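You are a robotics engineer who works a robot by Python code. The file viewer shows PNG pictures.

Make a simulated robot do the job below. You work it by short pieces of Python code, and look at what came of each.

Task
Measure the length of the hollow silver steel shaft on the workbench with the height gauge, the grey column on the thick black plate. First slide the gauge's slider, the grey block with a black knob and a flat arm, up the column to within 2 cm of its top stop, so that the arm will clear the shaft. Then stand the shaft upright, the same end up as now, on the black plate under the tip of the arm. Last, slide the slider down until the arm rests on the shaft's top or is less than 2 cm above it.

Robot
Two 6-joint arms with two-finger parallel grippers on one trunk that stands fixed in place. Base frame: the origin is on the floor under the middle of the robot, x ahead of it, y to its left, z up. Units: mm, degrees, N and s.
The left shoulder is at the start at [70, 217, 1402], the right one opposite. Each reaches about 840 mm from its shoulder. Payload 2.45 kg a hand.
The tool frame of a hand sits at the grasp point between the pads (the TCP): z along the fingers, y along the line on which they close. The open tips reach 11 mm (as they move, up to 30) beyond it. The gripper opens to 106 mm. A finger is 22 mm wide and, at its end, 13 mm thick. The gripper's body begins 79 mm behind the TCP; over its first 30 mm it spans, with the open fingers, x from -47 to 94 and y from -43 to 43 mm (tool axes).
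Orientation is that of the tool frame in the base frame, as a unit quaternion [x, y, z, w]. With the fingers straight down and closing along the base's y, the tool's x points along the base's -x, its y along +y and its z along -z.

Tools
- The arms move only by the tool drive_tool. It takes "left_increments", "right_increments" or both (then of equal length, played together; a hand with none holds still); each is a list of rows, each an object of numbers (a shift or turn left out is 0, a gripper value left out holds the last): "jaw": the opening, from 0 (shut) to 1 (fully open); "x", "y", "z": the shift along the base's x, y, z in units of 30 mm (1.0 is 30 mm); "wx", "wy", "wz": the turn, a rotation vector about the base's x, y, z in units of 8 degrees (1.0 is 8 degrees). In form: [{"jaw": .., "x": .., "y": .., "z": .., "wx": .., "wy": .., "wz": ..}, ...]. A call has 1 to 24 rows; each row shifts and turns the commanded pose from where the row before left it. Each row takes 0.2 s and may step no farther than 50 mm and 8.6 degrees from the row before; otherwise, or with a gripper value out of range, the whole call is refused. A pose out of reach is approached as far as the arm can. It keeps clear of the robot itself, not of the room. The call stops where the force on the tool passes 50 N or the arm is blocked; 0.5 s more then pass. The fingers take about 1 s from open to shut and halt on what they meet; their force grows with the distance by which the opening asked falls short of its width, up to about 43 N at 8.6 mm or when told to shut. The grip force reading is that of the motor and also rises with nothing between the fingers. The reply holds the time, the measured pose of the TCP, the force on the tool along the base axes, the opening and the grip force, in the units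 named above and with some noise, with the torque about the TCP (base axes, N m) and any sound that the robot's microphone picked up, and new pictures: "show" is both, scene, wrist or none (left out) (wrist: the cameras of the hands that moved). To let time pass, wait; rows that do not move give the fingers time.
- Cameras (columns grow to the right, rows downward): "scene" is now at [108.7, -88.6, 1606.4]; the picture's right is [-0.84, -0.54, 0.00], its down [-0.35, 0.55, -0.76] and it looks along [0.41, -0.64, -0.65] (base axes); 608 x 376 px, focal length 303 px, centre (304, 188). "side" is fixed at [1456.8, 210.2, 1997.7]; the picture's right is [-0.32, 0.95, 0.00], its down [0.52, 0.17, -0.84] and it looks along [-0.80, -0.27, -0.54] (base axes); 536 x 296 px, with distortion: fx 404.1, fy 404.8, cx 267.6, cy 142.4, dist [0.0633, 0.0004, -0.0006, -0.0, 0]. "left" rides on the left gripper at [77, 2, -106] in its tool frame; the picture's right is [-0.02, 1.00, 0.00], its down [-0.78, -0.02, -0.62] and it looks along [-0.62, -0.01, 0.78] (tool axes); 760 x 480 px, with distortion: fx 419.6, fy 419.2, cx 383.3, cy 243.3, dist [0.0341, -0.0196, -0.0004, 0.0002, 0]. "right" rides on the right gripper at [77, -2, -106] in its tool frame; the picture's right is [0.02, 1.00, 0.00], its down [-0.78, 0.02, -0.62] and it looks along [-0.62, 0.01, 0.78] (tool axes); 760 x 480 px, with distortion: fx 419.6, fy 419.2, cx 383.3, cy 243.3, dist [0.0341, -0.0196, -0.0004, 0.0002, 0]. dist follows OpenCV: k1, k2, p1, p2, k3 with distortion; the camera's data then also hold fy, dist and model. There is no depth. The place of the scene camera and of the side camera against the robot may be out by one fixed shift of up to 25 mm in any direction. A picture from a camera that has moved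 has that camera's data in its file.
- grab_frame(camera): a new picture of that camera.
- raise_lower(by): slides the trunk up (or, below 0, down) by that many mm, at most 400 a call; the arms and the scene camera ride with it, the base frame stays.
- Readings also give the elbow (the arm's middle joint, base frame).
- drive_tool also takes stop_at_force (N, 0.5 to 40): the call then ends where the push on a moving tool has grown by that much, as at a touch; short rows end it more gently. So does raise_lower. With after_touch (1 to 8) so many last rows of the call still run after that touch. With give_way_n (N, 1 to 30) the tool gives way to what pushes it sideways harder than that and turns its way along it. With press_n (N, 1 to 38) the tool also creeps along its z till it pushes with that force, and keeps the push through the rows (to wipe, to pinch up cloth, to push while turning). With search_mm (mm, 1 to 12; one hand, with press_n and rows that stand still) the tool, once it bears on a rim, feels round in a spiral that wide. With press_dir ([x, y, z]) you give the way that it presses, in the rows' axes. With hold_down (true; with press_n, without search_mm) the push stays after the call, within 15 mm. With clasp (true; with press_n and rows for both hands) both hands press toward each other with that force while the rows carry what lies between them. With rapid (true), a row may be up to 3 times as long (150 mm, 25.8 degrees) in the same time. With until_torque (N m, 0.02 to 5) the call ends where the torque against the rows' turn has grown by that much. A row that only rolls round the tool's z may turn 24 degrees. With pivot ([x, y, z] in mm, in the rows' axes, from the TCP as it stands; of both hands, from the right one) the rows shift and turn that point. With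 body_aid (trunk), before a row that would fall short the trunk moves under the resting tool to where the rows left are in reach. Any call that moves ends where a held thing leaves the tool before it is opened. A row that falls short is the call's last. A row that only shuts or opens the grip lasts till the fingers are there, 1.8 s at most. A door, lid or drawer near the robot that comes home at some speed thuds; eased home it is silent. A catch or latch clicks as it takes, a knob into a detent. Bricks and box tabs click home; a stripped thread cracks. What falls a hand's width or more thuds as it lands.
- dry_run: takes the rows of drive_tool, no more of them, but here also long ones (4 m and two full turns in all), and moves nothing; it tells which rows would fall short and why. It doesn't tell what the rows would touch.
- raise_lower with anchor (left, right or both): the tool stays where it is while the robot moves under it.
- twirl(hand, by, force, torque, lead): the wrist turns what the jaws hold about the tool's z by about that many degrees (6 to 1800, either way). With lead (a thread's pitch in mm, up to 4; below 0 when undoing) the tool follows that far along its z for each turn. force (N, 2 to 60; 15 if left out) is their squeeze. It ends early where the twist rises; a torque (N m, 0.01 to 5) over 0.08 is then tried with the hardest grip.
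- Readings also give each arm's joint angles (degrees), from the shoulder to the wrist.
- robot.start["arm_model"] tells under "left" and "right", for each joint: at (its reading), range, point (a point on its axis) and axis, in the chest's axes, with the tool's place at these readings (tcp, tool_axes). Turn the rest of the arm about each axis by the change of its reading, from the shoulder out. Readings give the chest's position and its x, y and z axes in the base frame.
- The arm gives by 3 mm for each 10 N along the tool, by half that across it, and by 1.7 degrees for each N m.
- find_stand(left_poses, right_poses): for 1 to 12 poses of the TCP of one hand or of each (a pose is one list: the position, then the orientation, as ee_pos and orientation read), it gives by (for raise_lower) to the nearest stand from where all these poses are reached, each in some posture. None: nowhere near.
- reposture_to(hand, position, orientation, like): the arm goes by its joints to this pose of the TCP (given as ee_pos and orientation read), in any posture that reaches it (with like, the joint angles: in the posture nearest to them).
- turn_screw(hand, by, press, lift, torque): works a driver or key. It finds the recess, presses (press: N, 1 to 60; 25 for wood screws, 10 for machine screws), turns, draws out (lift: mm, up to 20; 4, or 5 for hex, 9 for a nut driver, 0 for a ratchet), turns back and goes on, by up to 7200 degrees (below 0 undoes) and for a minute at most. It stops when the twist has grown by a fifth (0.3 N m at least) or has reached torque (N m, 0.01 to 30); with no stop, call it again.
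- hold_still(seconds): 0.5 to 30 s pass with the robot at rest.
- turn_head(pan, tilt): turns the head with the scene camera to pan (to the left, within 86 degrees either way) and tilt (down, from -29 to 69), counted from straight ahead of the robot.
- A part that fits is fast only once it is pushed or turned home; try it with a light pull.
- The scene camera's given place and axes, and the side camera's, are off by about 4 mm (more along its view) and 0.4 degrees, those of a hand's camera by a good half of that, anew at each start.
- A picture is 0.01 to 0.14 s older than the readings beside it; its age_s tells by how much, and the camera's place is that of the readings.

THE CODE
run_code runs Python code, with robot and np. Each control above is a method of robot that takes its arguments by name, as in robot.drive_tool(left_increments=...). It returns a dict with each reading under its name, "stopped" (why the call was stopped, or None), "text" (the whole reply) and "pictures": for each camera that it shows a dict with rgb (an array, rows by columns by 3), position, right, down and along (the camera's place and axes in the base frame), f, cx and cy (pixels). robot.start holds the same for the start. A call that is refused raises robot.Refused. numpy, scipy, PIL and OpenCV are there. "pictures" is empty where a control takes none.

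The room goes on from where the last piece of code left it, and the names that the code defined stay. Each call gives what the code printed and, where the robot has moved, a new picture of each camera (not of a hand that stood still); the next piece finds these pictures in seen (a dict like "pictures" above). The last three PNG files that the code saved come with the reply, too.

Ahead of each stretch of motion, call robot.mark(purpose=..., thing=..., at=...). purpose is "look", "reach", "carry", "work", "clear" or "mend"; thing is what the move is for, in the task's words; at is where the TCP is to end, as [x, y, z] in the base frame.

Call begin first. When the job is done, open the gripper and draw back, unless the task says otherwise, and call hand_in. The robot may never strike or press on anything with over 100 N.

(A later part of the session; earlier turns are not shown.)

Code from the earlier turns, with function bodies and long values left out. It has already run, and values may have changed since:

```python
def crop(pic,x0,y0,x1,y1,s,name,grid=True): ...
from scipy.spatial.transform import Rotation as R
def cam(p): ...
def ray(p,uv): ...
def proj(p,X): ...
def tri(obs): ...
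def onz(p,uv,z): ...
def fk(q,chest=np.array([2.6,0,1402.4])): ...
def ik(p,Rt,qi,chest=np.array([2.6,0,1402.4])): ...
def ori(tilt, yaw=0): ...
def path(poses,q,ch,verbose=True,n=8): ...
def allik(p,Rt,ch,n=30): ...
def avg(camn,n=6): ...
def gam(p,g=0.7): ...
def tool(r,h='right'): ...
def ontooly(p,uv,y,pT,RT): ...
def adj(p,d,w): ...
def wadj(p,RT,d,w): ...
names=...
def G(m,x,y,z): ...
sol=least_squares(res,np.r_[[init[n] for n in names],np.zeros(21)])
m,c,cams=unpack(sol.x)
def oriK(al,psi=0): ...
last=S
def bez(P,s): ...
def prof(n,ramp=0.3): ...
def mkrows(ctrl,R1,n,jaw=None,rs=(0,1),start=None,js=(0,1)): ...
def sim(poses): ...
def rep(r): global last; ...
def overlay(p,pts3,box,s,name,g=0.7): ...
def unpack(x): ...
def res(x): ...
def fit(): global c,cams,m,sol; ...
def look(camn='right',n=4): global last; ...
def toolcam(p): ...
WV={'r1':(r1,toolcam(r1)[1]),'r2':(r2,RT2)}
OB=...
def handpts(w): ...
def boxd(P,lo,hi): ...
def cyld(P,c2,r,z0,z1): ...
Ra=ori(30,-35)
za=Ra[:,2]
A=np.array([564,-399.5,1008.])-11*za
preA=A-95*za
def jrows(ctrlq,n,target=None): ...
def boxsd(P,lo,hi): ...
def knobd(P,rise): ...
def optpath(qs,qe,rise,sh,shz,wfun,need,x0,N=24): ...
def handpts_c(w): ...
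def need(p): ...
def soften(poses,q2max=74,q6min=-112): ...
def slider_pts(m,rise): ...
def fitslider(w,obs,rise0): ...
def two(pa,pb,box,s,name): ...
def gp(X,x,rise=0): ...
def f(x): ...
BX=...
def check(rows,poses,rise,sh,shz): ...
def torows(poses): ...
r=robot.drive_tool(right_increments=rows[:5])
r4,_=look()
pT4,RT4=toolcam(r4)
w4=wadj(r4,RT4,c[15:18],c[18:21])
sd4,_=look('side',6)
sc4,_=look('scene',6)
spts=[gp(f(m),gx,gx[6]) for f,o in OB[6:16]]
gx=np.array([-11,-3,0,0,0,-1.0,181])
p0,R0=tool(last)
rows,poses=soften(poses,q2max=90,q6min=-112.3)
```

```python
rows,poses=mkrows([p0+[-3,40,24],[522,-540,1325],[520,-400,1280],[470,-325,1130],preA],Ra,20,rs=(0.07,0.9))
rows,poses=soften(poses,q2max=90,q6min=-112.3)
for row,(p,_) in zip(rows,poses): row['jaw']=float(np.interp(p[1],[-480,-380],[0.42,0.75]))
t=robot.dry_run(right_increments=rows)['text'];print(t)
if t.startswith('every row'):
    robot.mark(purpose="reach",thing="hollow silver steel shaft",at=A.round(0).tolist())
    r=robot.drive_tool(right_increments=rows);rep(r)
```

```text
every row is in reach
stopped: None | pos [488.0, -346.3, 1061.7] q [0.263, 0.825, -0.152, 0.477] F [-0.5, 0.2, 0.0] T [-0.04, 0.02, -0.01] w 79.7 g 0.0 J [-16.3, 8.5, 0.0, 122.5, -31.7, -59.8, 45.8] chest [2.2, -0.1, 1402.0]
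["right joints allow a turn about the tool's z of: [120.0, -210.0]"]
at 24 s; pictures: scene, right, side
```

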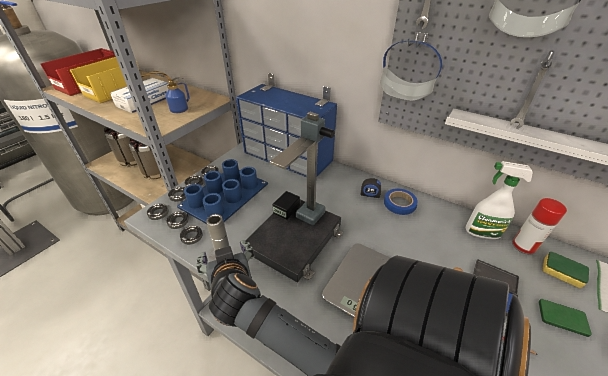

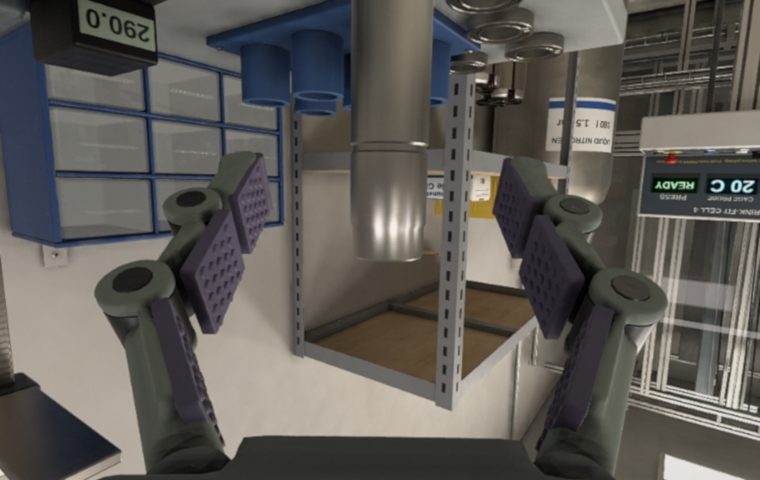

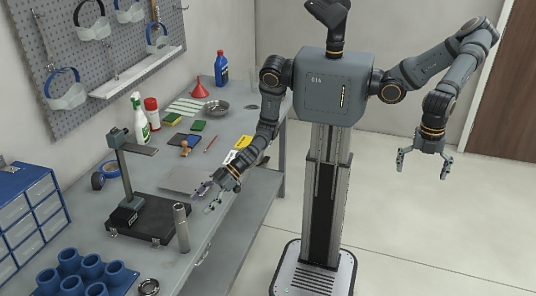

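```python
r5,_=look();pT5,RT5=toolcam(r5);w5=wadj(r5,RT5,c[15:18],c[18:21]);print(pT5.round(1))
sd5,_=look('side',6);sc5,_=look('scene',6)
circ=lambda cx,cy,z,r:[[cx+r*np.cos(a),cy+r*np.sin(a),z] for a in np.linspace(0,6.28,13)[:-1]]
overlay(w5,circ(m['sx'],m['sy'],m['sz'],18)+circ(m['sx'],m['sy'],1008,18),(320,0,460,280),4,'a.png')
spts=[gp(f(m),gx,gx[6]) for f,o in OB[6:16]]
overlay(w5,spts,(0,340,160,480),6,'b.png')
overlay(adj(sc5,c[0:3]+c[3:6],c[6:9]),spts,(255,100,345,230),8,'c.png')
```

```text
[ 488.8 -345.9 1061.8]
at 24 s; pictures: a.png, b.png, c.png
```

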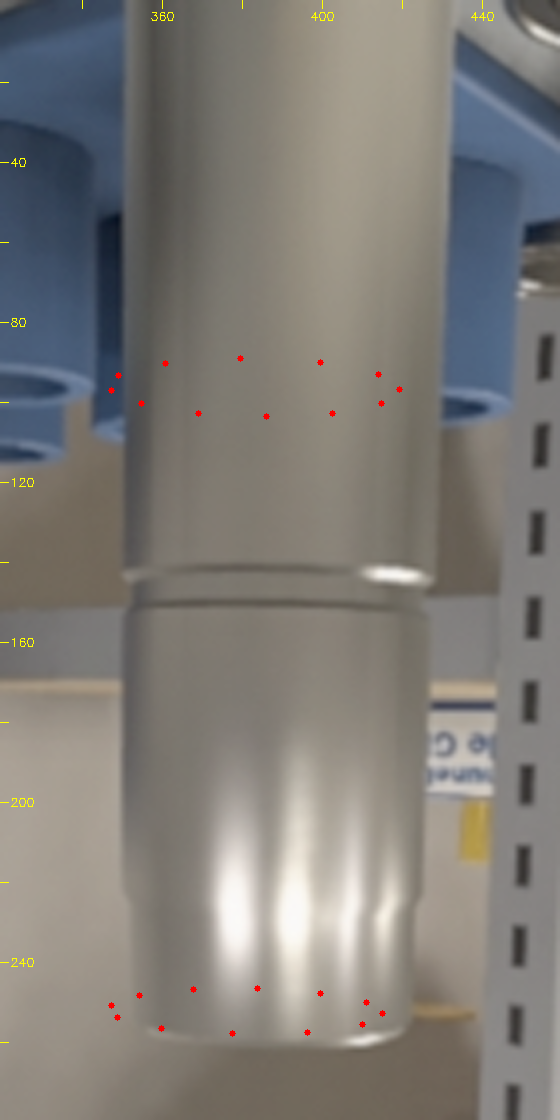

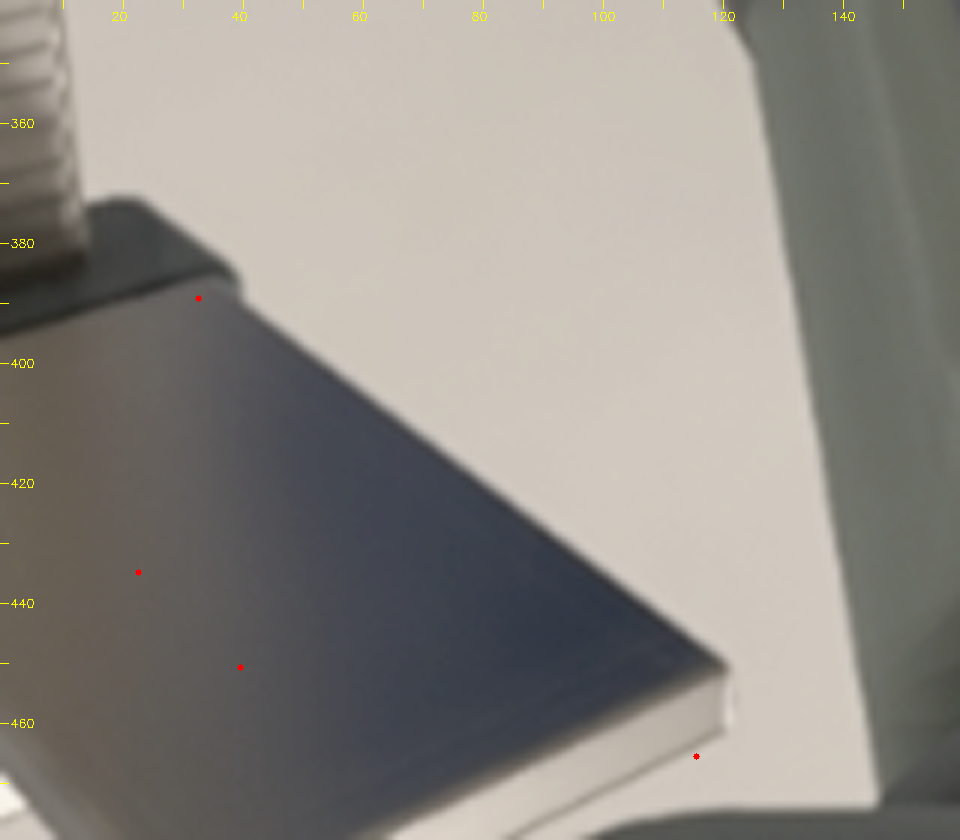

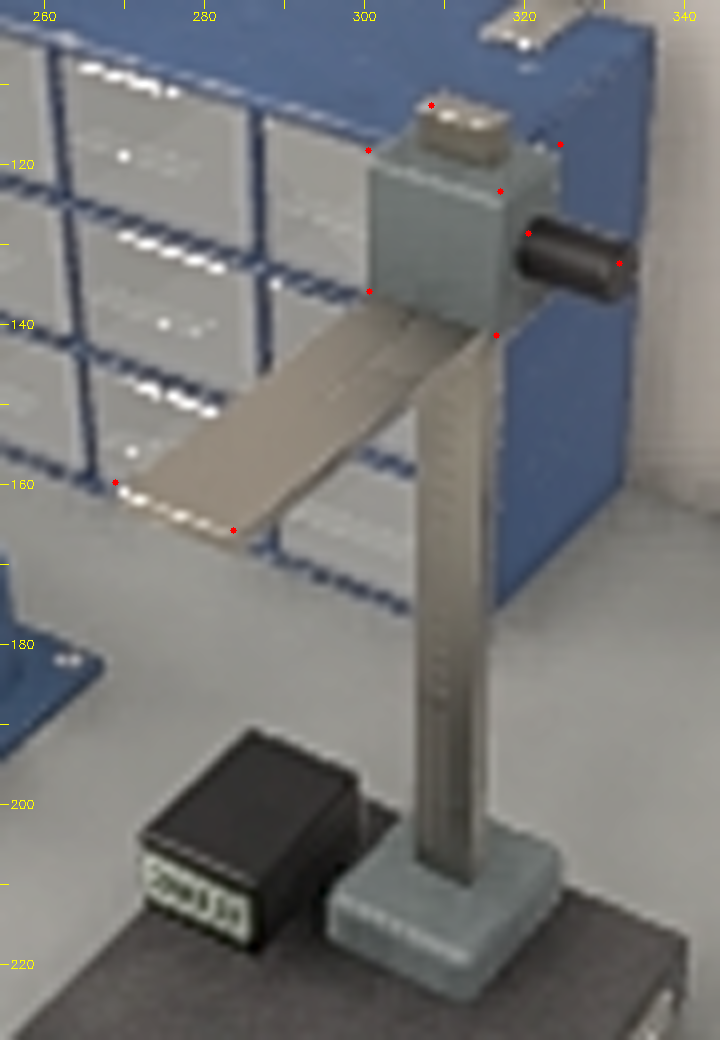

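```python
WV['r4']=(r4,RT4);WV['r5']=(r5,RT5)
add=dict(gx=-11,gy=-3,gyaw=-1,rise=181,at=5)
sol.x=np.r_[sol.x[:len(names)],list(add.values()),sol.x[len(names):]];names+=list(add)
def G2(m,x,y,z):
    a=np.radians(m['yaw']+m['gyaw']);return np.array([m['cx']+m['gx']+x*np.cos(a)-y*np.sin(a),m['cy']+m['gy']+x*np.sin(a)+y*np.cos(a),z+m['rise']])
OB[17][1]['r5']=(387.3,255)
OB+=[(lambda m:G2(m,m['aw'],m['al'],m['za']),dict(sc=(268.6,160.5),sd=(151.2,155.4),r5=(120,461.3))),
(lambda m:G2(m,m['aw'],m['al'],m['za']-m['at']),dict(r5=(120.7,450.5))),
(lambda m:G2(m,-m['aw'],m['al'],m['za']),dict(sc=(284.3,167.0),sd=(158.3,148.9))),
(lambda m:G2(m,-m['bw'],m['bd'],m['zb1']),dict(sc=(317.4,123.6),r4=(361.5,228.3))),
(lambda m:G2(m,m['bw'],m['bd'],m['zb1']),dict(sc=(300.8,119.9),r4=(362,320.8))),
(lambda m:G2(m,m['bw'],-m['bd'],m['zb1']),dict(sd=(105.6,134.7))),
(lambda m:G2(m,-m['kl'],0,m['zk']),dict(sc=(332.6,133),r4=(386.5,114.5))),
(lambda m:G2(m,-m['bw'],0,m['zk']),dict(r4=(384.8,189)))]
fit()
print('tip',G2(m,0,m['al'],m['za']-m['at']).round(1),'knob',G2(m,-41,0,m['zk']).round(1))
o,v=ray(cams['r5'],(390,96));t=(np.array([m['sx'],m['sy']])-o[:2])@v[:2]/(v[:2]@v[:2]);print('axis pt',(o+t*v).round(1),'dia',79*t*(v@cams['r5']['along'])/419.6)
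o,v=ray(cams['r5'],(389,145));t=(np.array([m['sx'],m['sy']])-o[:2])@v[:2]/(v[:2]@v[:2]);print('groove',(o+t*v).round(1))
```

```text
cx 469.2 +- 0.6; cy -679.4 +- 0.8; yaw -0.4 +- 0.1; zp 915.7 +- 1.5; px0 -97.3 +- 0.6; px1 99.0 +- 1.0; py0 -48.0 +- 1.3; py1 208.8 +- 0.7; bw 24.6 +- 0.2; bd 18.2 +- 0.3; zb0 1029.9 +- 0.8; zb1 1081.2 +- 0.5; zk 1058.0 +- 0.6; kl 57.8 +- 0.4; aw 21.8 +- 0.4; al 155.1 +- 0.6; za 1035.1 +- 0.8; zc 1276.0 +- 1.5; sx 565.6 +- 0.9; sy -397.9 +- 0.7; sz 1088.8 +- 0.7; zt 881.6 +- 1.6; tipz 10.6 +- 0.7; padl 27.4 +- 0.7; tip2 27.2 +- 0.9; gx -12.5 +- 0.6; gy -3.0 +- 0.7; gyaw -1.4 +- 0.4; rise 180.1 +- 0.6; at 6.7 +- 1.0; 
[-5.95  4.96 16.82  0.87  1.78  1.76  0.1  -0.26 -0.27 -1.24 -1.47 -0.7
  0.06 -0.05 -0.3  -3.34  1.7   1.48  0.15 -0.08  0.44] 0.9105241357216431
8 {'sc': [0.3, 0.3], 'rt': [-0.2, -0.3], 'sd': [0.4, 0.1], 'r1': [-2.5, 1.3], 'r2': [0.3, -3.4]}
9 {'sc': [0.4, 0.2], 'rt': [0.3, -0.4], 'sd': [0.5, 0.3], 'r1': [-2.0, 1.4], 'r2': [1.9, 1.7]}
10 {'sc': [0.9, 0.3], 'rt': [-0.8, -1.1], 'r1': [-1.5, -0.1]}
12 {'sc': [-0.2, 0.4], 'rt': [-0.5, -0.6], 'r1': [-1.6, -0.5]}
14 {'sc': [-0.1, -0.0], 'rt': [-0.1, 0.1], 'sd': [-0.1, 0.3], 'r1': [-1.9, 3.3], 'r2': [1.6, -1.7]}
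15 {'sc': [-0.4, -0.2], 'rt': [0.7, 1.4], 'r1': [-1.7, 2.8], 'r2': [1.3, 2.0]}
17 {'sc': [-0.5, -0.1], 'rt': [0.8, 0.7], 'sd': [-0.7, 0.1], 'r5': [-2.1, -0.8]}
27 {'r2': [-0.1, -0.5]}
28 {'r2': [0.7, 1.7]}
29 {'r2': [-0.3, -1.8]}
30 {'r2': [-0.4, 0.7]}
31 {'sc': [0.1, -0.1], 'sd': [-0.2, -0.4], 'r5': [0.2, -0.2]}
32 {'r5': [-1.3, 0.1]}
34 {'sc': [-0.1, 0.6], 'r4': [0.1, -0.2]}
35 {'sc': [-0.1, -1.0], 'r4': [-0.3, -0.5]}
37 {'sc': [-0.4, 0.2], 'r4': [1.0, -0.9]}
38 {'r4': [-0.1, 2.0]}
tip [ 461.7 -527.4 1208.5] knob [ 415.7 -681.2 1238.1]
axis pt [ 566.4 -396.7 1008.1] dia 39.80106931474233
groove [ 566.3 -396.9 1032.1]
at 24 s; pictures: none, as the robot has not moved
```

```python
A=np.array([566.2,-397,1008.])-12*za+(tool(last)[0]-pT5)
robot.mark(purpose="reach",thing="hollow silver steel shaft",at=A.round(0).tolist())
rows,poses=mkrows([A-50*za,A],Ra,8,jaw=0.6,js=(0.3,1))
r=robot.drive_tool(right_increments=rows);rep(r)
```

```text
stopped: None | pos [558.1, -390.7, 1012.8] q [0.26, 0.826, -0.15, 0.478] F [-0.3, 0.7, -0.7] T [0.04, 0.0, -0.01] w 63.1 g 1.0 J [-4.3, 14.7, 0.0, 101.2, -28.1, -51.3, 51.3] chest [2.7, -0.3, 1402.0]
["right joints allow a turn about the tool's z of: [120.0, -220.0]"]
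at 26 s; pictures: scene, right, side
```

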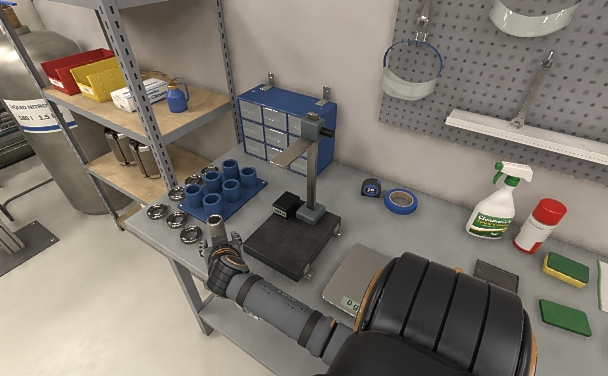

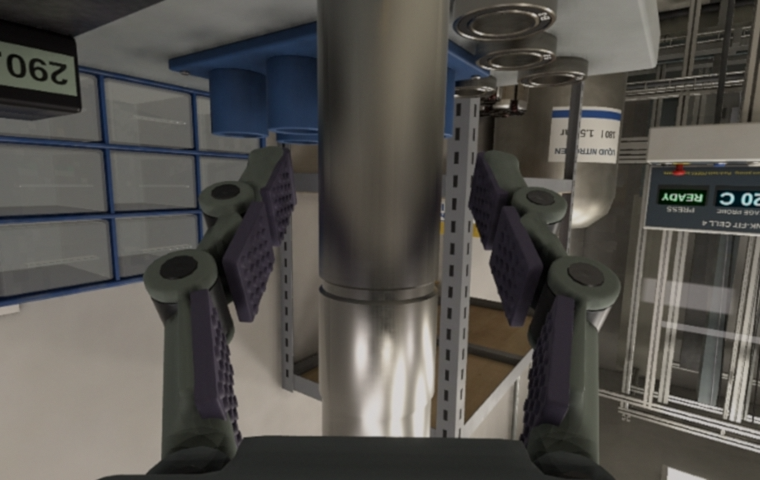

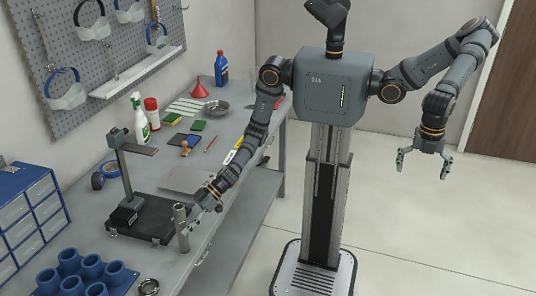

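```python
r=robot.drive_tool(right_increments=[dict(jaw=0.0)]);rep(r)
r6,_=look();pT6,RT6=toolcam(r6);w6=wadj(r6,RT6,c[15:18],c[18:21]);print(pT6.round(1))
overlay(w6,circ(566.2,-397,1032.1,19.9)+circ(566.2,-397,970,19.9),(250,0,510,440),2,'a.png')
```

```text
stopped: None | pos [558.1, -391.2, 1013.1] q [0.26, 0.826, -0.15, 0.478] F [-1.4, -0.8, -0.2] T [0.07, -0.04, 0.01] w 38.9 g 43.3 J [-4.2, 14.7, 0.0, 101.2, -28.0, -51.4, 51.2] chest [2.3, -0.5, 1402.0]
["right joints allow a turn about the tool's z of: [120.0, -220.0]"]
[ 557.3 -391.1 1013.6]
at 27 s; pictures: scene, right, side, a.png
```

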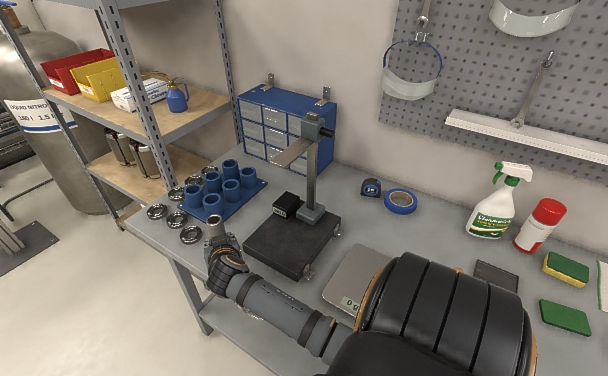

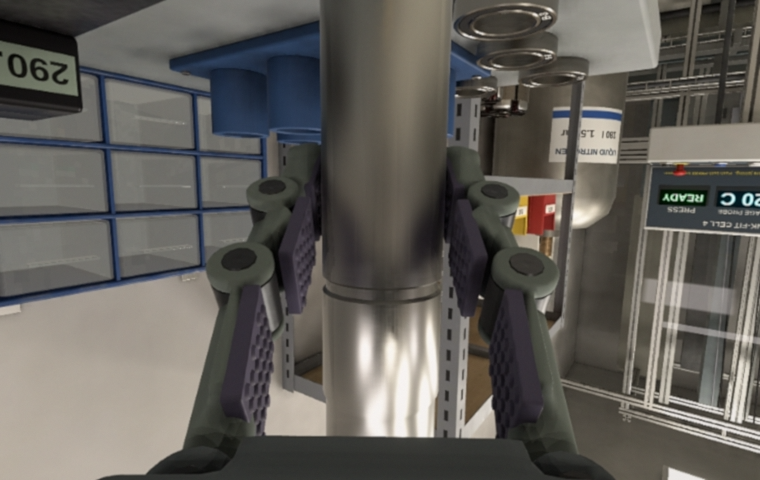

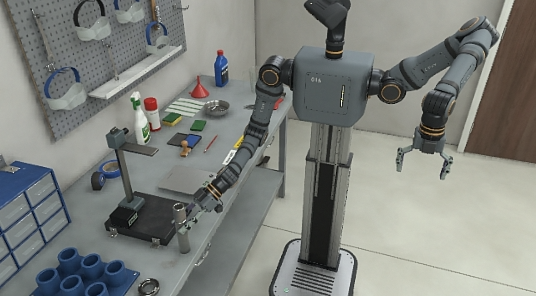

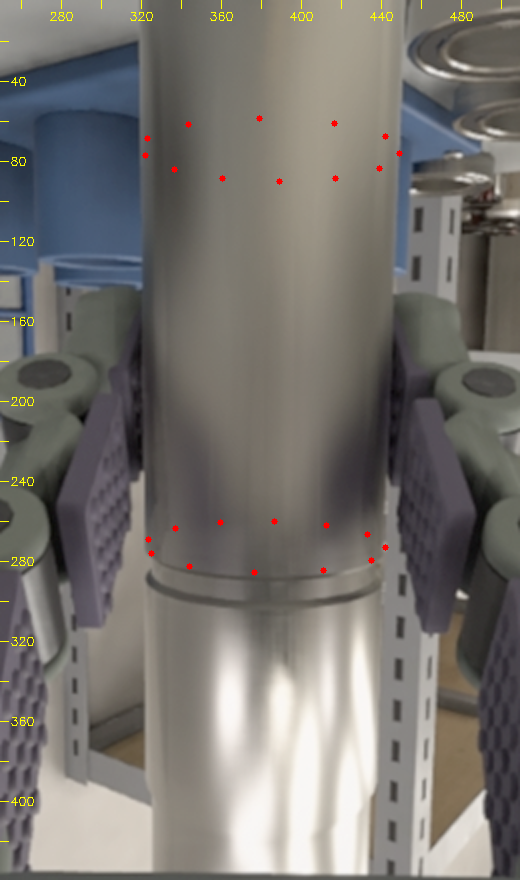

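```python
pg2,Rg2=tool(last)
hold=Rg2.T@(np.array([566.4,-396.8,pT6[2]])-pT6)   # shaft axis point in tool axes
print(hold)
T=G2(m,0,m['al']-15,0)[:2];print(T)
Rb=R.from_euler('z',-27,degrees=True).as_matrix()@Rg2
Bp=np.r_[T,pg2[2]+35]-Rb@hold
up=Bp+[0,0,20]
rows,poses=mkrows([pg2+[0,0,75],pg2+[-10,-15,70],up+[15,25,8],up],Rb,16,rs=(0.2,1))
BX=dict(arm=([434,-665,1028],[484,-527,1035]),blk=([432,-701,1029],[482,-664,1081]),col=([441,-690,900],[473,-675,1276]))
check(rows,poses,180,[0,0],880)
print([(p+Rt@hold-[0,0,pg2[2]-882]).round(0).tolist() for p,Rt in poses])
print(robot.dry_run(right_increments=rows)['text'])
```

```text
[-5.34947725  0.54802688  9.30446376]
[ 461.18808983 -542.43844643]
[ 558. -391. 1017.] st 4 0.0 w 39 [ -4.  15.   0. 102. -27. -52.  51.] 0.0 arm 168 blk 286 col 255 shaft 415
[ 558. -391. 1025.] st 8 0.0 w 39 [ -4.  15.   0. 103. -27. -53.  50.] 0.0 arm 163 blk 283 col 255 shaft 416
[ 557. -392. 1036.] st 11 0.0 w 39 [ -4.  16.   0. 105. -25. -55.  49.] 0.0 arm 156 blk 279 col 254 shaft 417
[ 556. -395. 1051.] st 15 0.0 w 39 [ -4.  18.   0. 108. -23. -58.  49.] 0.0 arm 145 blk 271 col 251 shaft 418
[ 550. -403. 1066.] st 18 1.9 w 39 [ -4.  20.   0. 110. -23. -61.  50.] 0.0 arm 132 blk 260 col 242 shaft 420
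[ 540. -416. 1074.] st 18 2.7 w 39 [ -5.  23.   0. 112. -22. -64.  53.] 0.0 arm 120 blk 246 col 226 shaft 421
[ 530. -430. 1077.] st 18 2.7 w 39 [ -6.  25.   0. 113. -22. -67.  56.] 0.0 arm 108 blk 233 col 209 shaft 422
[ 519. -444. 1078.] st 18 2.7 w 39 [ -7.  28.   0. 113. -21. -69.  60.] 0.0 arm 98 blk 220 col 192 shaft 422
[ 509. -459. 1078.] st 18 2.7 w 39 [ -8.  31.   0. 113. -21. -71.  64.] 0.0 arm 88 blk 208 col 175 shaft 423
[ 498. -473. 1077.] st 18 2.7 w 39 [-10.  34.   0. 113. -20. -73.  67.] 0.0 arm 80 blk 198 col 159 shaft 424
[ 488. -487. 1075.] st 18 2.7 w 39 [-11.  37.   0. 113. -19. -75.  71.] 0.0 arm 73 blk 189 col 144 shaft 426
[ 477. -502. 1074.] st 18 2.7 w 39 [-12.  40.   0. 113. -18. -76.  75.] 0.0 arm 69 blk 180 col 130 shaft 429
[ 468. -514. 1072.] st 15 2.3 w 39 [-13.  43.   0. 112. -17. -78.  78.] 0.0 arm 68 blk 173 col 118 shaft 432
[ 462. -524. 1070.] st 11 1.8 w 39 [-14.  45.   0. 112. -16. -78.  81.] 0.0 arm 67 blk 168 col 109 shaft 434
[ 458. -530. 1069.] st 8 1.2 w 39 [-14.  46.   0. 111. -15. -79.  82.] 0.0 arm 67 blk 166 col 103 shaft 436
[ 456. -533. 1068.] st 4 0.6 w 39 [-14.  46.   0. 111. -15. -79.  83.] 0.0 arm 67 blk 165 col 100 shaft 437
[[567.0, -397.0, 886.0], [567.0, -397.0, 894.0], [567.0, -398.0, 905.0], [565.0, -401.0, 920.0], [559.0, -409.0, 935.0], [549.0, -422.0, 942.0], [538.0, -437.0, 946.0], [527.0, -451.0, 947.0], [516.0, -466.0, 947.0], [505.0, -481.0, 946.0], [494.0, -496.0, 944.0], [484.0, -511.0, 943.0], [474.0, -523.0, 941.0], [468.0, -533.0, 939.0], [463.0, -539.0, 938.0], [461.0, -542.0, 937.0]]
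every row is in reach
at 27 s; pictures: scene, side
```

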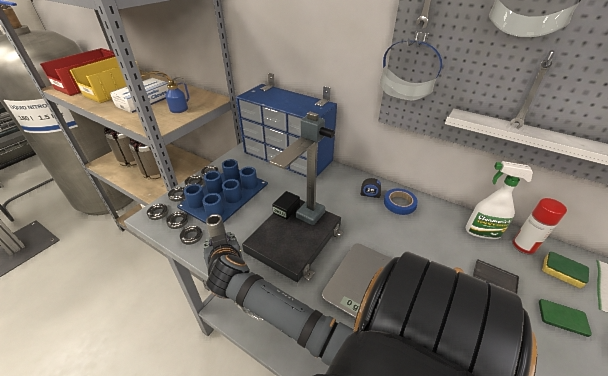

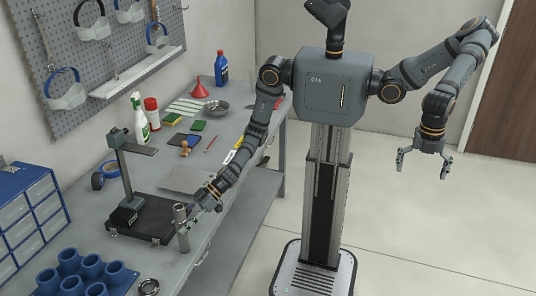

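```python
robot.mark(purpose="carry",thing="hollow silver steel shaft",at=Bp.round(0).tolist())
r=robot.drive_tool(right_increments=rows);rep(r)
r7,_=look();pT7,RT7=toolcam(r7);w7=wadj(r7,RT7,c[15:18],c[18:21]);print(pT7.round(1),np.degrees(R.from_matrix(RT7@Rb.T).as_rotvec()).round(2))
sd7,_=look('side',6);sc7,_=look('scene',6)
two(r6,r7,(290,0,480,440),2,'t3.png')
ctr=pT7+RT7@hold;ax=RT7@RT6.T@[0,0,1.];print(ctr.round(1),ax.round(4))
sp=[ctr+ax*(882-pT6[2]),ctr+ax*(1088.8-pT6[2])];print(np.round(sp,1))
armp=[G2(m,x,m['al'],m['za']) for x in(-m['aw'],m['aw'])]
overlay(adj(sd7,c[0:3]+c[9:12],c[12:15]),sp+armp+[np.r_[T,917]],(100,120,200,250),8,'b.png')
overlay(adj(sc7,c[0:3]+c[3:6],c[6:9]),sp+armp+[np.r_[T,917]],(235,140,345,290),7,'c.png')
```

```text
stopped: None | pos [456.8, -534.9, 1066.1] q [0.448, 0.742, -0.257, 0.428] F [-0.5, 0.5, -8.6] T [0.08, 0.01, 0.01] w 38.9 g 42.5 J [-14.0, 45.9, 0.0, 111.0, -15.1, -79.1, 83.0] chest [4.2, -1.3, 1402.5]
["right joints allow a turn about the tool's z of: [90.0, -250.0]"]
[ 456.3 -533.4 1066.4] [ 0.26 -0.03 -0.17]
[ 461.8 -542.7 1066.4] [-8.0e-04 -6.6e-03  1.0e+00]
[[ 461.9 -541.8  934.8]
 [ 461.8 -543.2 1141.6]]
at 31 s; pictures: scene, right, side, t3.png, b.png, c.png
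```

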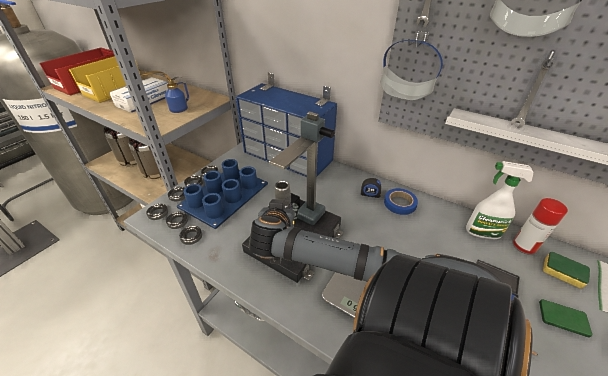

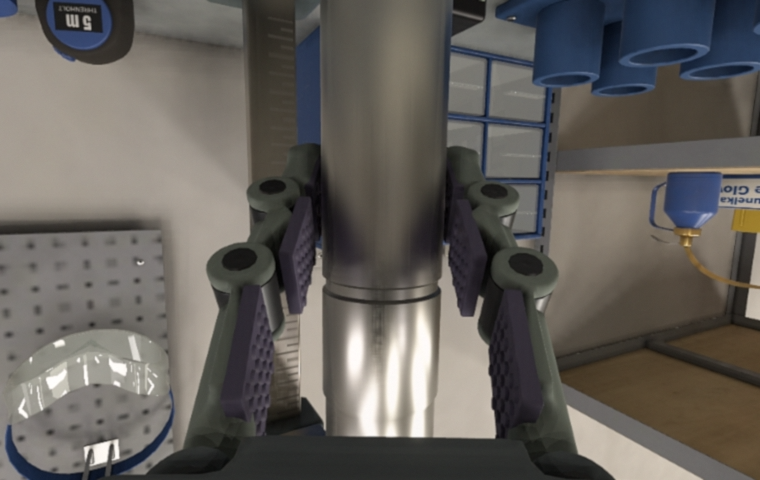

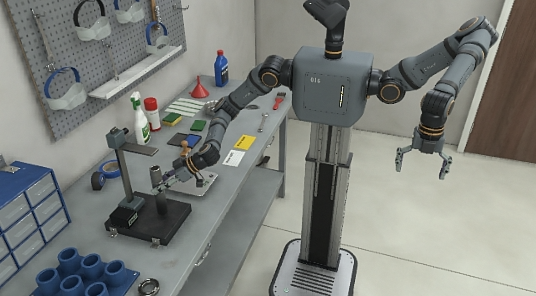

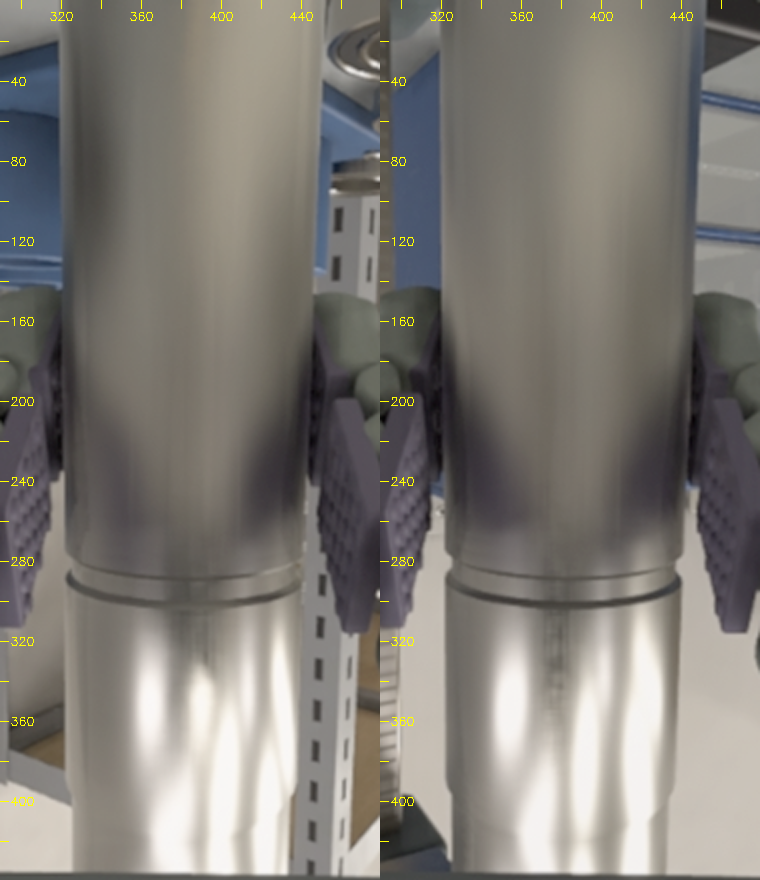

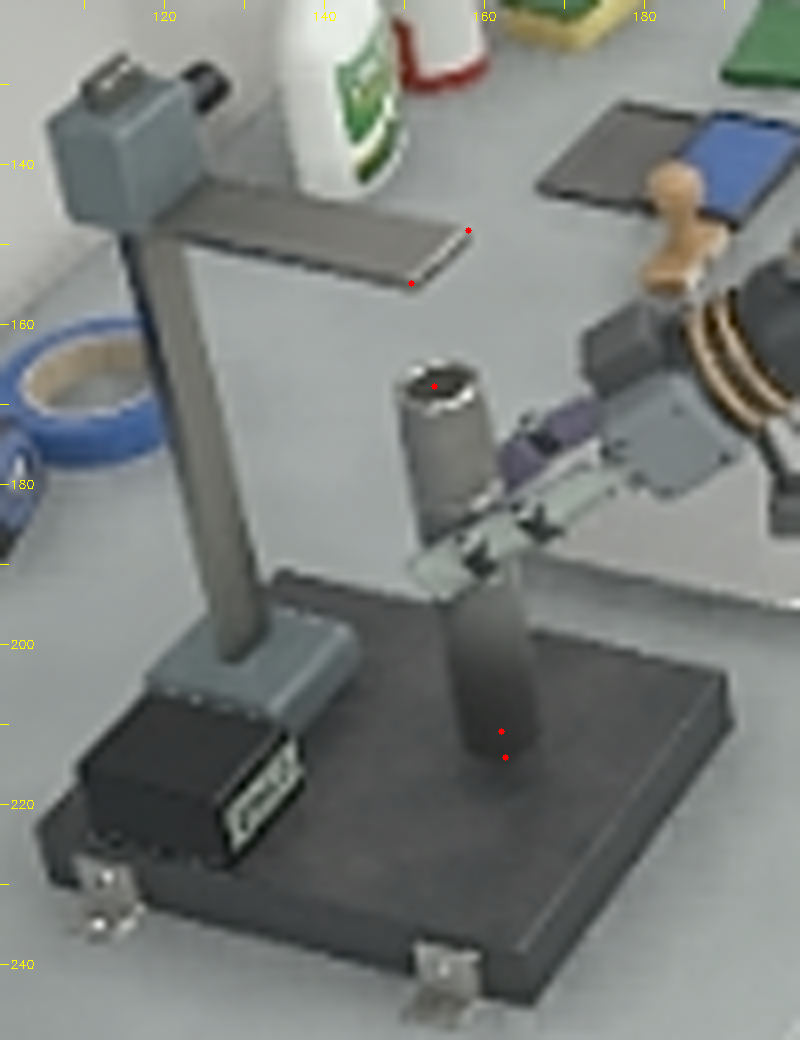

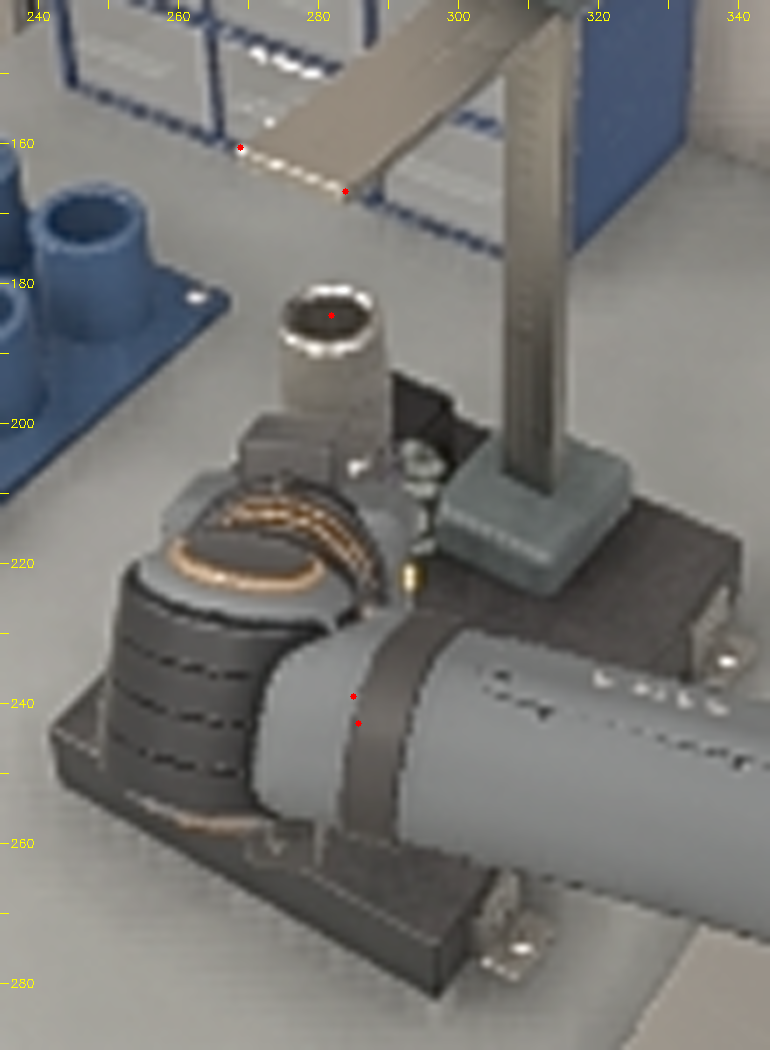

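```python
rows=[dict(z=-d/30) for d in (3,4,4,3,2,1.5,1.5,1.5,1.5,1.5,1.5,1.5)]
for i in range(3): rows[i]['wx']=-0.1/8
r=robot.drive_tool(right_increments=rows,stop_at_force=6);rep(r)
```

```text
stopped: stopped in row 8 (right hand): the force on the tool changed by as much as was asked; the commanded pose now lies on the row's line, as far along as the tool got | pos [454.5, -534.2, 1052.5] q [0.443, 0.743, -0.256, 0.431] F [-1.2, -0.6, -5.3] T [0.02, 0.03, 0.01] w 38.9 g 42.8 J [-14.3, 43.3, 0.0, 109.1, -17.8, -76.6, 82.5] chest [4.0, -1.3, 1402.5]
["right joints allow a turn about the tool's z of: [90.0, -250.0]", "stopped in row 8 (right hand): the force on the tool changed by as much as was asked; the commanded pose now lies on the row's line, as far along as the tool got"]
at 33 s; pictures: scene, right, side
```

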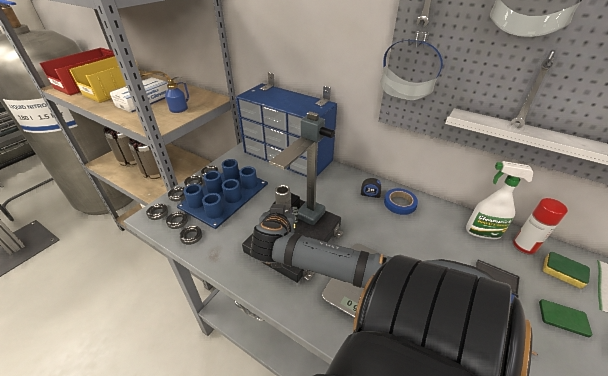

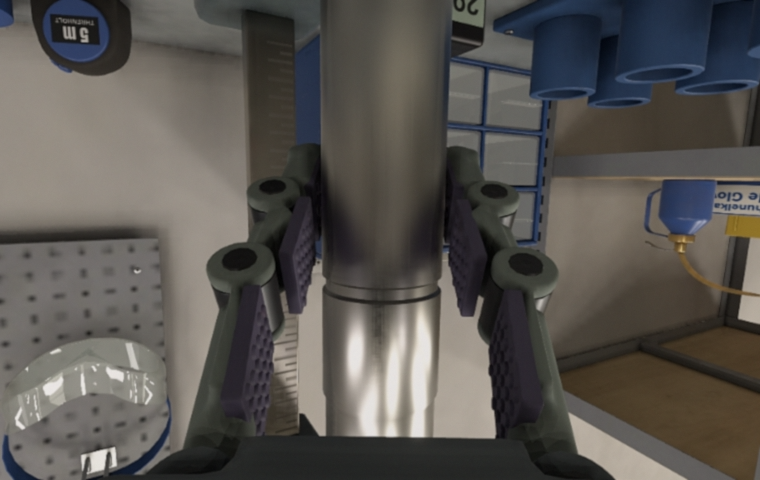

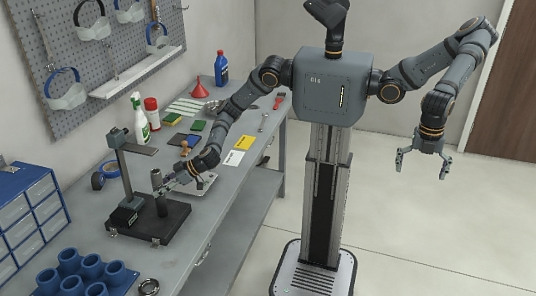

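```python
r8,_=look(n=1);pT8,RT8=toolcam(r8);ax=RT8@RT6.T@[0,0,1.];print('axis',ax.round(4),(pT8+RT8@hold).round(1))
r=robot.drive_tool(right_increments=[dict(z=-1.1/30)]);rep(r)
if r['right_force'][2]>-4.5:
    robot.mark(purpose="clear",thing="hollow silver steel shaft",at=(tool(last)[0]-55*Rb[:,2]).round(0).tolist())
    r=robot.drive_tool(right_increments=[dict(jaw=0.66)]);rep(r)
```

```text
axis [-0.0022  0.0013  1.    ] [ 462.  -544.4 1053.7]
stopped: None | pos [454.4, -533.8, 1052.5] q [0.443, 0.742, -0.259, 0.432] F [-0.6, -1.2, -2.8] T [-0.04, 0.06, -0.02] w 38.9 g 43.3 J [-14.2, 43.0, 0.0, 109.0, -18.2, -76.5, 82.3] chest [4.3, -1.5, 1403.4]
["right joints allow a turn about the tool's z of: [90.0, -250.0]"]
stopped: None | pos [457.4, -534.0, 1055.2] q [0.444, 0.743, -0.257, 0.431] F [0.0, 0.1, -0.4] T [0.01, -0.03, 0.0] w 69.7 g 0.1 J [-14.0, 43.0, 0.0, 109.0, -17.9, -76.5, 82.3] chest [2.7, 0.7, 1402.2]
["right joints allow a turn about the tool's z of: [90.0, -250.0]"]
at 35 s; pictures: scene, right, side
```

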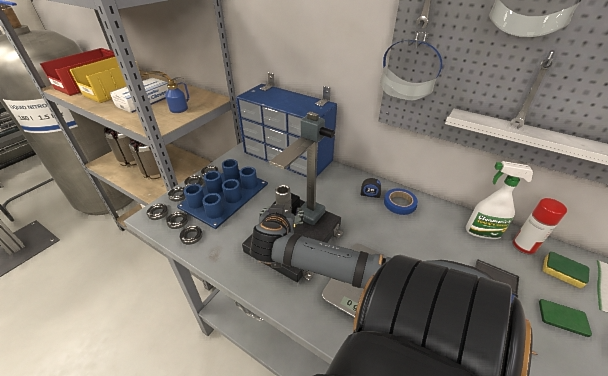

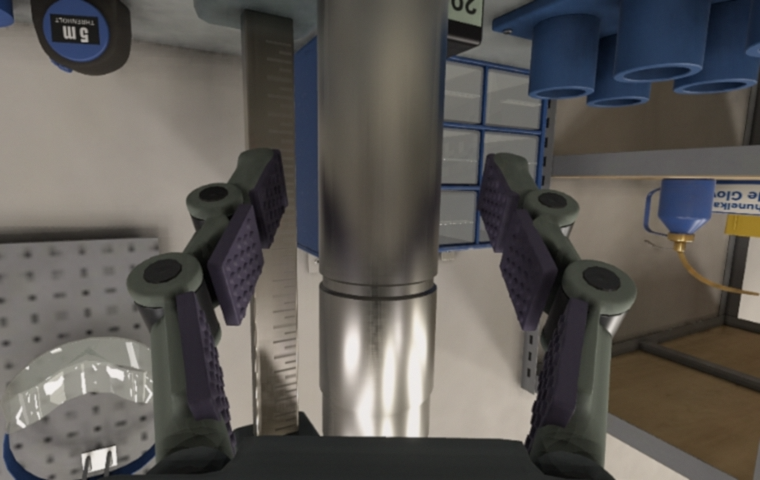

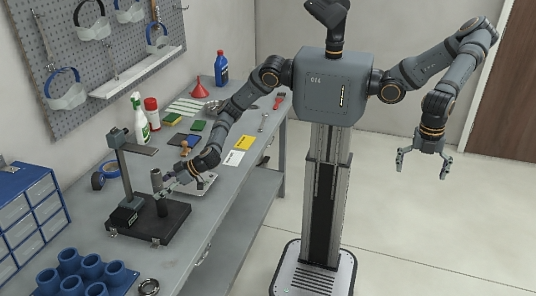

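```python
r9,_=look();pT9,RT9=toolcam(r9);print(pT9.round(1))
SH=[462,-544.4]
Rk2=R.from_euler('z',m['yaw']+m['gyaw'],degrees=True).as_matrix()@oriK(55,-2);zk2=Rk2[:,2]
KN2=G2(m,-m['bw']-21.5,0,m['zk']);K2=KN2-12*zk2;print(KN2,K2)
for dz in(0,60):
    chh=np.array([2.6,0,1402.4+dz])
    for p in(K2-70*zk2,K2-40*zk2,K2,K2-[0,0,40],K2-[0,0,85],K2-[0,0,85]-60*zk2):
        q,e=ik(p+[-2.5,0,2],Rk2,np.array([5,65,0,100,15,-105,0.]),chh);print(dz,p.round(0),q.round(0),round(e,1))
```

```text
[ 455.7 -534.5 1054.3]
[ 410.63701712 -681.00582398 1238.0845013 ] [ 411.3684774  -671.20030934 1244.96322565]
0 [ 416. -614. 1285.] [  11.   76.    0.  108.   22. -115.   -1.] 4.2
0 [ 414. -639. 1268.] [   8.   77.    0.  104.   23. -110.    0.] 0.0
0 [ 411. -671. 1245.] [  -2.   86.    0.   99.   32. -100.    7.] 0.0
0 [ 411. -671. 1205.] [  -1.   77.    0.   97.   22. -100.    5.] 0.0
0 [ 411. -671. 1160.] [ -1.  68.   0.  95.  13. -98.   3.] 0.0
0 [ 415. -622. 1194.] [   3.   66.    0.  104.   11. -109.    1.] 0.0
60 [ 416. -614. 1285.] [   6.   67.    0.  106.   13. -113.   -1.] 0.0
60 [ 414. -639. 1268.] [   2.   71.    0.  102.   17. -107.    2.] 0.0
60 [ 411. -671. 1245.] [ -1.  73.   0.  97.  18. -99.   4.] 0.0
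60 [ 411. -671. 1205.] [ -1.  65.   0.  94.  10. -97.   2.] 0.0
60 [ 411. -671. 1160.] [ -0.  57.   0.  90.   3. -93.   1.] 0.0
60 [ 415. -622. 1194.] [   1.   57.    0.  100.    2. -104.    0.] 0.0
at 35 s; pictures: none, as the robot has not moved
```

```python
p0,R0=tool(last);zb=R0[:,2]
back=p0-72*zb+[6,3,8]
rows,poses=mkrows([p0-45*zb,back],None,7)
check(rows,poses,180,SH,921)
t=robot.dry_run(right_increments=rows)['text'];print(t)
# look ahead: the rest of the way with the trunk 60 higher
keep=last;fake=dict(last);fake['right_ee_pos']=(back+[0,0,60]).tolist();fake['chest position']=(np.array(last['chest position'])+[0,0,60]).tolist()
fake['right_joint angles']=ik(back,R0,np.array(last['right_joint angles']),np.array(last['chest position']))[0].tolist()
last=fake
pre2=K2-42*zk2
rows2,poses2=mkrows([back+[8,5,150],[450,-470,1310],[425,-560,1295],K2-80*zk2,pre2],Rk2,15,rs=(0.05,0.9))
rows2,poses2=soften(poses2,q2max=90,q6min=-111.5)
for i,row in enumerate(rows2): row['jaw']=float(np.interp(i,[0,7],[0.66,0.42]))
check(rows2,poses2,180,SH,921)
last=keep
```

```text
[ 455. -530. 1058.] st 5 0.0 w 70 [-15.  44.   0. 110. -17. -78.  82.] 0.0 arm 77 blk 173 col 103 shaft 16
[ 451. -521. 1064.] st 12 0.0 w 70 [-15.  44.   0. 113. -17. -79.  82.] 0.0 arm 77 blk 175 col 112 shaft 16
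[ 446. -510. 1072.] st 14 0.0 w 70 [-16.  44.   0. 115. -18. -82.  82.] 0.0 arm 79 blk 178 col 124 shaft 18
[ 441. -499. 1080.] st 14 0.0 w 70 [-17.  43.   0. 118. -18. -84.  81.] 0.0 arm 82 blk 179 col 136 shaft 23
[ 437. -489. 1088.] st 14 0.0 w 70 [-17.  42.   0. 121. -19. -86.  80.] 0.0 arm 87 blk 181 col 147 shaft 30
[ 435. -480. 1096.] st 12 0.0 w 70 [-17.  41.   0. 123. -20. -88.  79.] 0.0 arm 92 blk 183 col 156 shaft 36
[ 434. -476. 1099.] st 5 0.0 w 70 [-16.  41.   0. 123. -20. -89.  78.] 0.0 arm 95 blk 184 col 160 shaft 39
every row is in reach
[ 434. -476. 1164.] st 5 0.0 w 70 [-16.  42.   0. 124. -19. -90.  78.] 0.0 arm 51 blk 154 col 160 shaft 52
[ 435. -475. 1175.] st 11 0.9 w 66 [-15.  43.   0. 125. -17. -92.  77.] 0.0 arm 40 blk 151 col 160 shaft 54
[ 437. -475. 1191.] st 16 5.4 w 63 [-12.  45.   0. 126. -13. -96.  71.] 0.0 arm 25 blk 148 col 159 shaft 64
[ 438. -475. 1211.] st 21 7.2 w 59 [  -8.   47.    0.  127.   -9. -102.   63.] 0.0 arm 16 blk 145 col 157 shaft 77
[ 440. -478. 1235.] st 23 8.0 w 55 [  -3.   49.    0.  126.   -5. -107.   53.] 0.0 arm 24 blk 141 col 153 shaft 90
[ 440. -486. 1257.] st 23 7.8 w 52 [   2.   51.    0.  125.   -0. -112.   45.] 0.0 arm 34 blk 133 col 145 shaft 101
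[ 438. -500. 1275.] st 23 7.5 w 48 [   2.   62.    0.  125.   13. -111.   44.] 0.0 arm 34 blk 120 col 130 shaft 110
[ 435. -520. 1285.] st 23 7.9 w 45 [   3.   69.    0.  122.   20. -111.   40.] 0.0 arm 28 blk 104 col 111 shaft 115
[ 430. -543. 1290.] st 23 8.1 w 45 [   3.   72.    0.  119.   23. -111.   32.] 0.0 arm 29 blk 86 col 91 shaft 117
[ 426. -566. 1290.] st 23 8.2 w 45 [   3.   73.    0.  115.   23. -111.   24.] 0.0 arm 30 blk 68 col 71 shaft 119
[ 421. -588. 1287.] st 23 8.2 w 45 [   4.   72.    0.  111.   20. -111.   13.] 0.0 arm 29 blk 49 col 51 shaft 122
[ 418. -608. 1282.] st 21 7.4 w 45 [   5.   69.    0.  107.   15. -111.    3.] 0.0 arm 23 blk 31 col 33 shaft 124
[ 415. -623. 1277.] st 16 2.2 w 45 [   5.   69.    0.  104.   14. -110.    1.] 0.0 arm 19 blk 20 col 23 shaft 122
[ 414. -632. 1272.] st 11 0.0 w 45 [   3.   70.    0.  103.   16. -108.    2.] 0.0 arm 15 blk 16 col 19 shaft 121
[ 414. -637. 1269.] st 5 0.0 w 45 [   3.   71.    0.  102.   17. -107.    2.] 0.0 arm 13 blk 14 col 18 shaft 120
at 35 s; pictures: scene, side
```

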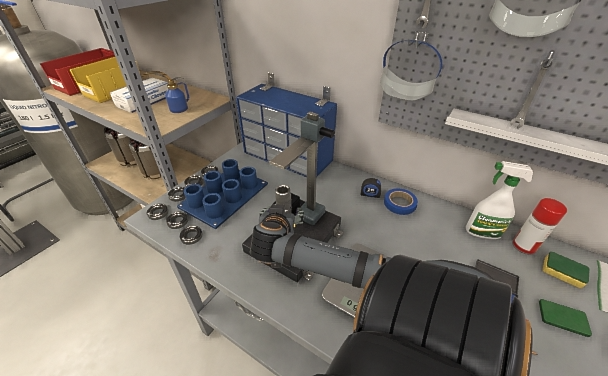

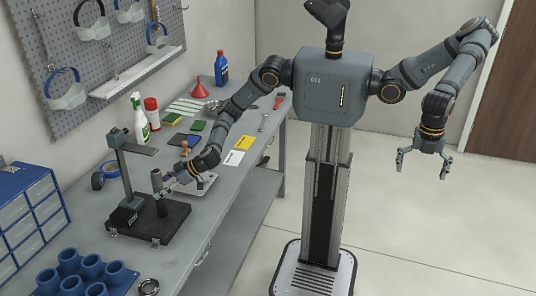

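```python
back=p0-84*zb+[8,5,6]
rows,poses=mkrows([p0-50*zb,back],None,7)
robot.mark(purpose="clear",thing="hollow silver steel shaft",at=back.round(0).tolist())
r=robot.drive_tool(right_increments=rows);rep(r)
robot.mark(purpose="reach",thing="gauge's slider (black knob)",at=K2.round(0).tolist())
r=robot.raise_lower(by=60);rep(r)
p0,R0=tool(last)
rows2,poses2=mkrows([p0+[8,5,90],[450,-462,1312],[424,-560,1297],K2-80*zk2,pre2],Rk2,16,rs=(0.05,0.9))
rows2,poses2=soften(poses2,q2max=90,q6min=-111.5)
for i,row in enumerate(rows2): row['jaw']=float(np.interp(i,[0,7],[0.66,0.42]))
check(rows2,poses2,180,SH,921)
print(robot.dry_run(right_increments=rows2)['text'])
```

```text
stopped: None | pos [428.6, -465.2, 1099.5] q [0.444, 0.743, -0.257, 0.431] F [0.6, 0.3, 0.2] T [0.02, 0.03, 0.01] w 69.7 g 0.1 J [-16.6, 36.6, 0.0, 124.9, -23.6, -89.1, 75.9] chest [2.8, -0.1, 1402.2]
["right joints allow a turn about the tool's z of: [90.0, -240.0]"]
stopped: None | pos [428.9, -463.6, 1158.8] q [0.444, 0.742, -0.259, 0.431] F [0.5, -0.3, 0.0] T [-0.01, -0.01, -0.03] w 69.7 g 0.2 J [-16.4, 36.0, 0.0, 124.8, -24.1, -89.0, 75.5] chest [1.8, -0.6, 1462.0]
[ 429. -463. 1164.] st 5 0.0 w 70 [-16.  36.   0. 125. -24. -90.  75.] 0.0 arm 57 blk 167 col 173 shaft 62
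[ 430. -463. 1174.] st 10 0.3 w 66 [-15.  37.   0. 126. -22. -92.  74.] 0.0 arm 49 blk 165 col 173 shaft 64
[ 432. -463. 1188.] st 15 4.8 w 63 [-12.  39.   0. 127. -19. -96.  69.] 0.0 arm 37 blk 161 col 172 shaft 71
[ 434. -463. 1207.] st 19 6.3 w 59 [  -8.   41.    0.  128.  -15. -101.   61.] 0.0 arm 29 blk 158 col 170 shaft 83
[ 436. -466. 1230.] st 23 7.5 w 55 [  -3.   43.    0.  128.  -11. -107.   52.] 0.0 arm 29 blk 154 col 166 shaft 94
[ 437. -473. 1251.] st 23 7.3 w 52 [   1.   46.    0.  127.   -6. -112.   44.] 0.0 arm 36 blk 146 col 158 shaft 104
[ 437. -486. 1270.] st 23 7.0 w 48 [   1.   59.    0.  127.    8. -112.   46.] 0.0 arm 43 blk 133 col 144 shaft 112
[ 435. -504. 1282.] st 23 7.3 w 45 [   2.   67.    0.  125.   18. -111.   44.] 0.0 arm 36 blk 118 col 126 shaft 116
[ 432. -526. 1289.] st 23 7.6 w 45 [   2.   71.    0.  122.   22. -111.   38.] 0.0 arm 30 blk 100 col 107 shaft 118
[ 428. -548. 1292.] st 23 7.7 w 45 [   3.   73.    0.  118.   24. -111.   30.] 0.0 arm 31 blk 82 col 87 shaft 119
[ 424. -570. 1291.] st 23 7.7 w 45 [   3.   73.    0.  115.   23. -111.   21.] 0.0 arm 31 blk 64 col 67 shaft 121
[ 420. -592. 1287.] st 23 7.7 w 45 [   4.   72.    0.  111.   20. -111.   11.] 0.0 arm 29 blk 45 col 47 shaft 123
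[ 417. -611. 1282.] st 19 6.6 w 45 [   5.   69.    0.  107.   15. -111.    2.] 0.0 arm 23 blk 29 col 32 shaft 124
[ 415. -624. 1277.] st 15 1.5 w 45 [   5.   68.    0.  104.   14. -110.    0.] 0.0 arm 19 blk 20 col 23 shaft 122
[ 414. -633. 1272.] st 10 0.0 w 45 [   4.   70.    0.  103.   15. -108.    1.] 0.0 arm 15 blk 16 col 19 shaft 121
[ 414. -637. 1269.] st 5 0.0 w 45 [   3.   70.    0.  102.   16. -107.    2.] 0.0 arm 13 blk 14 col 18 shaft 120
every row is in reach
at 38 s; pictures: scene, right, left, side
```

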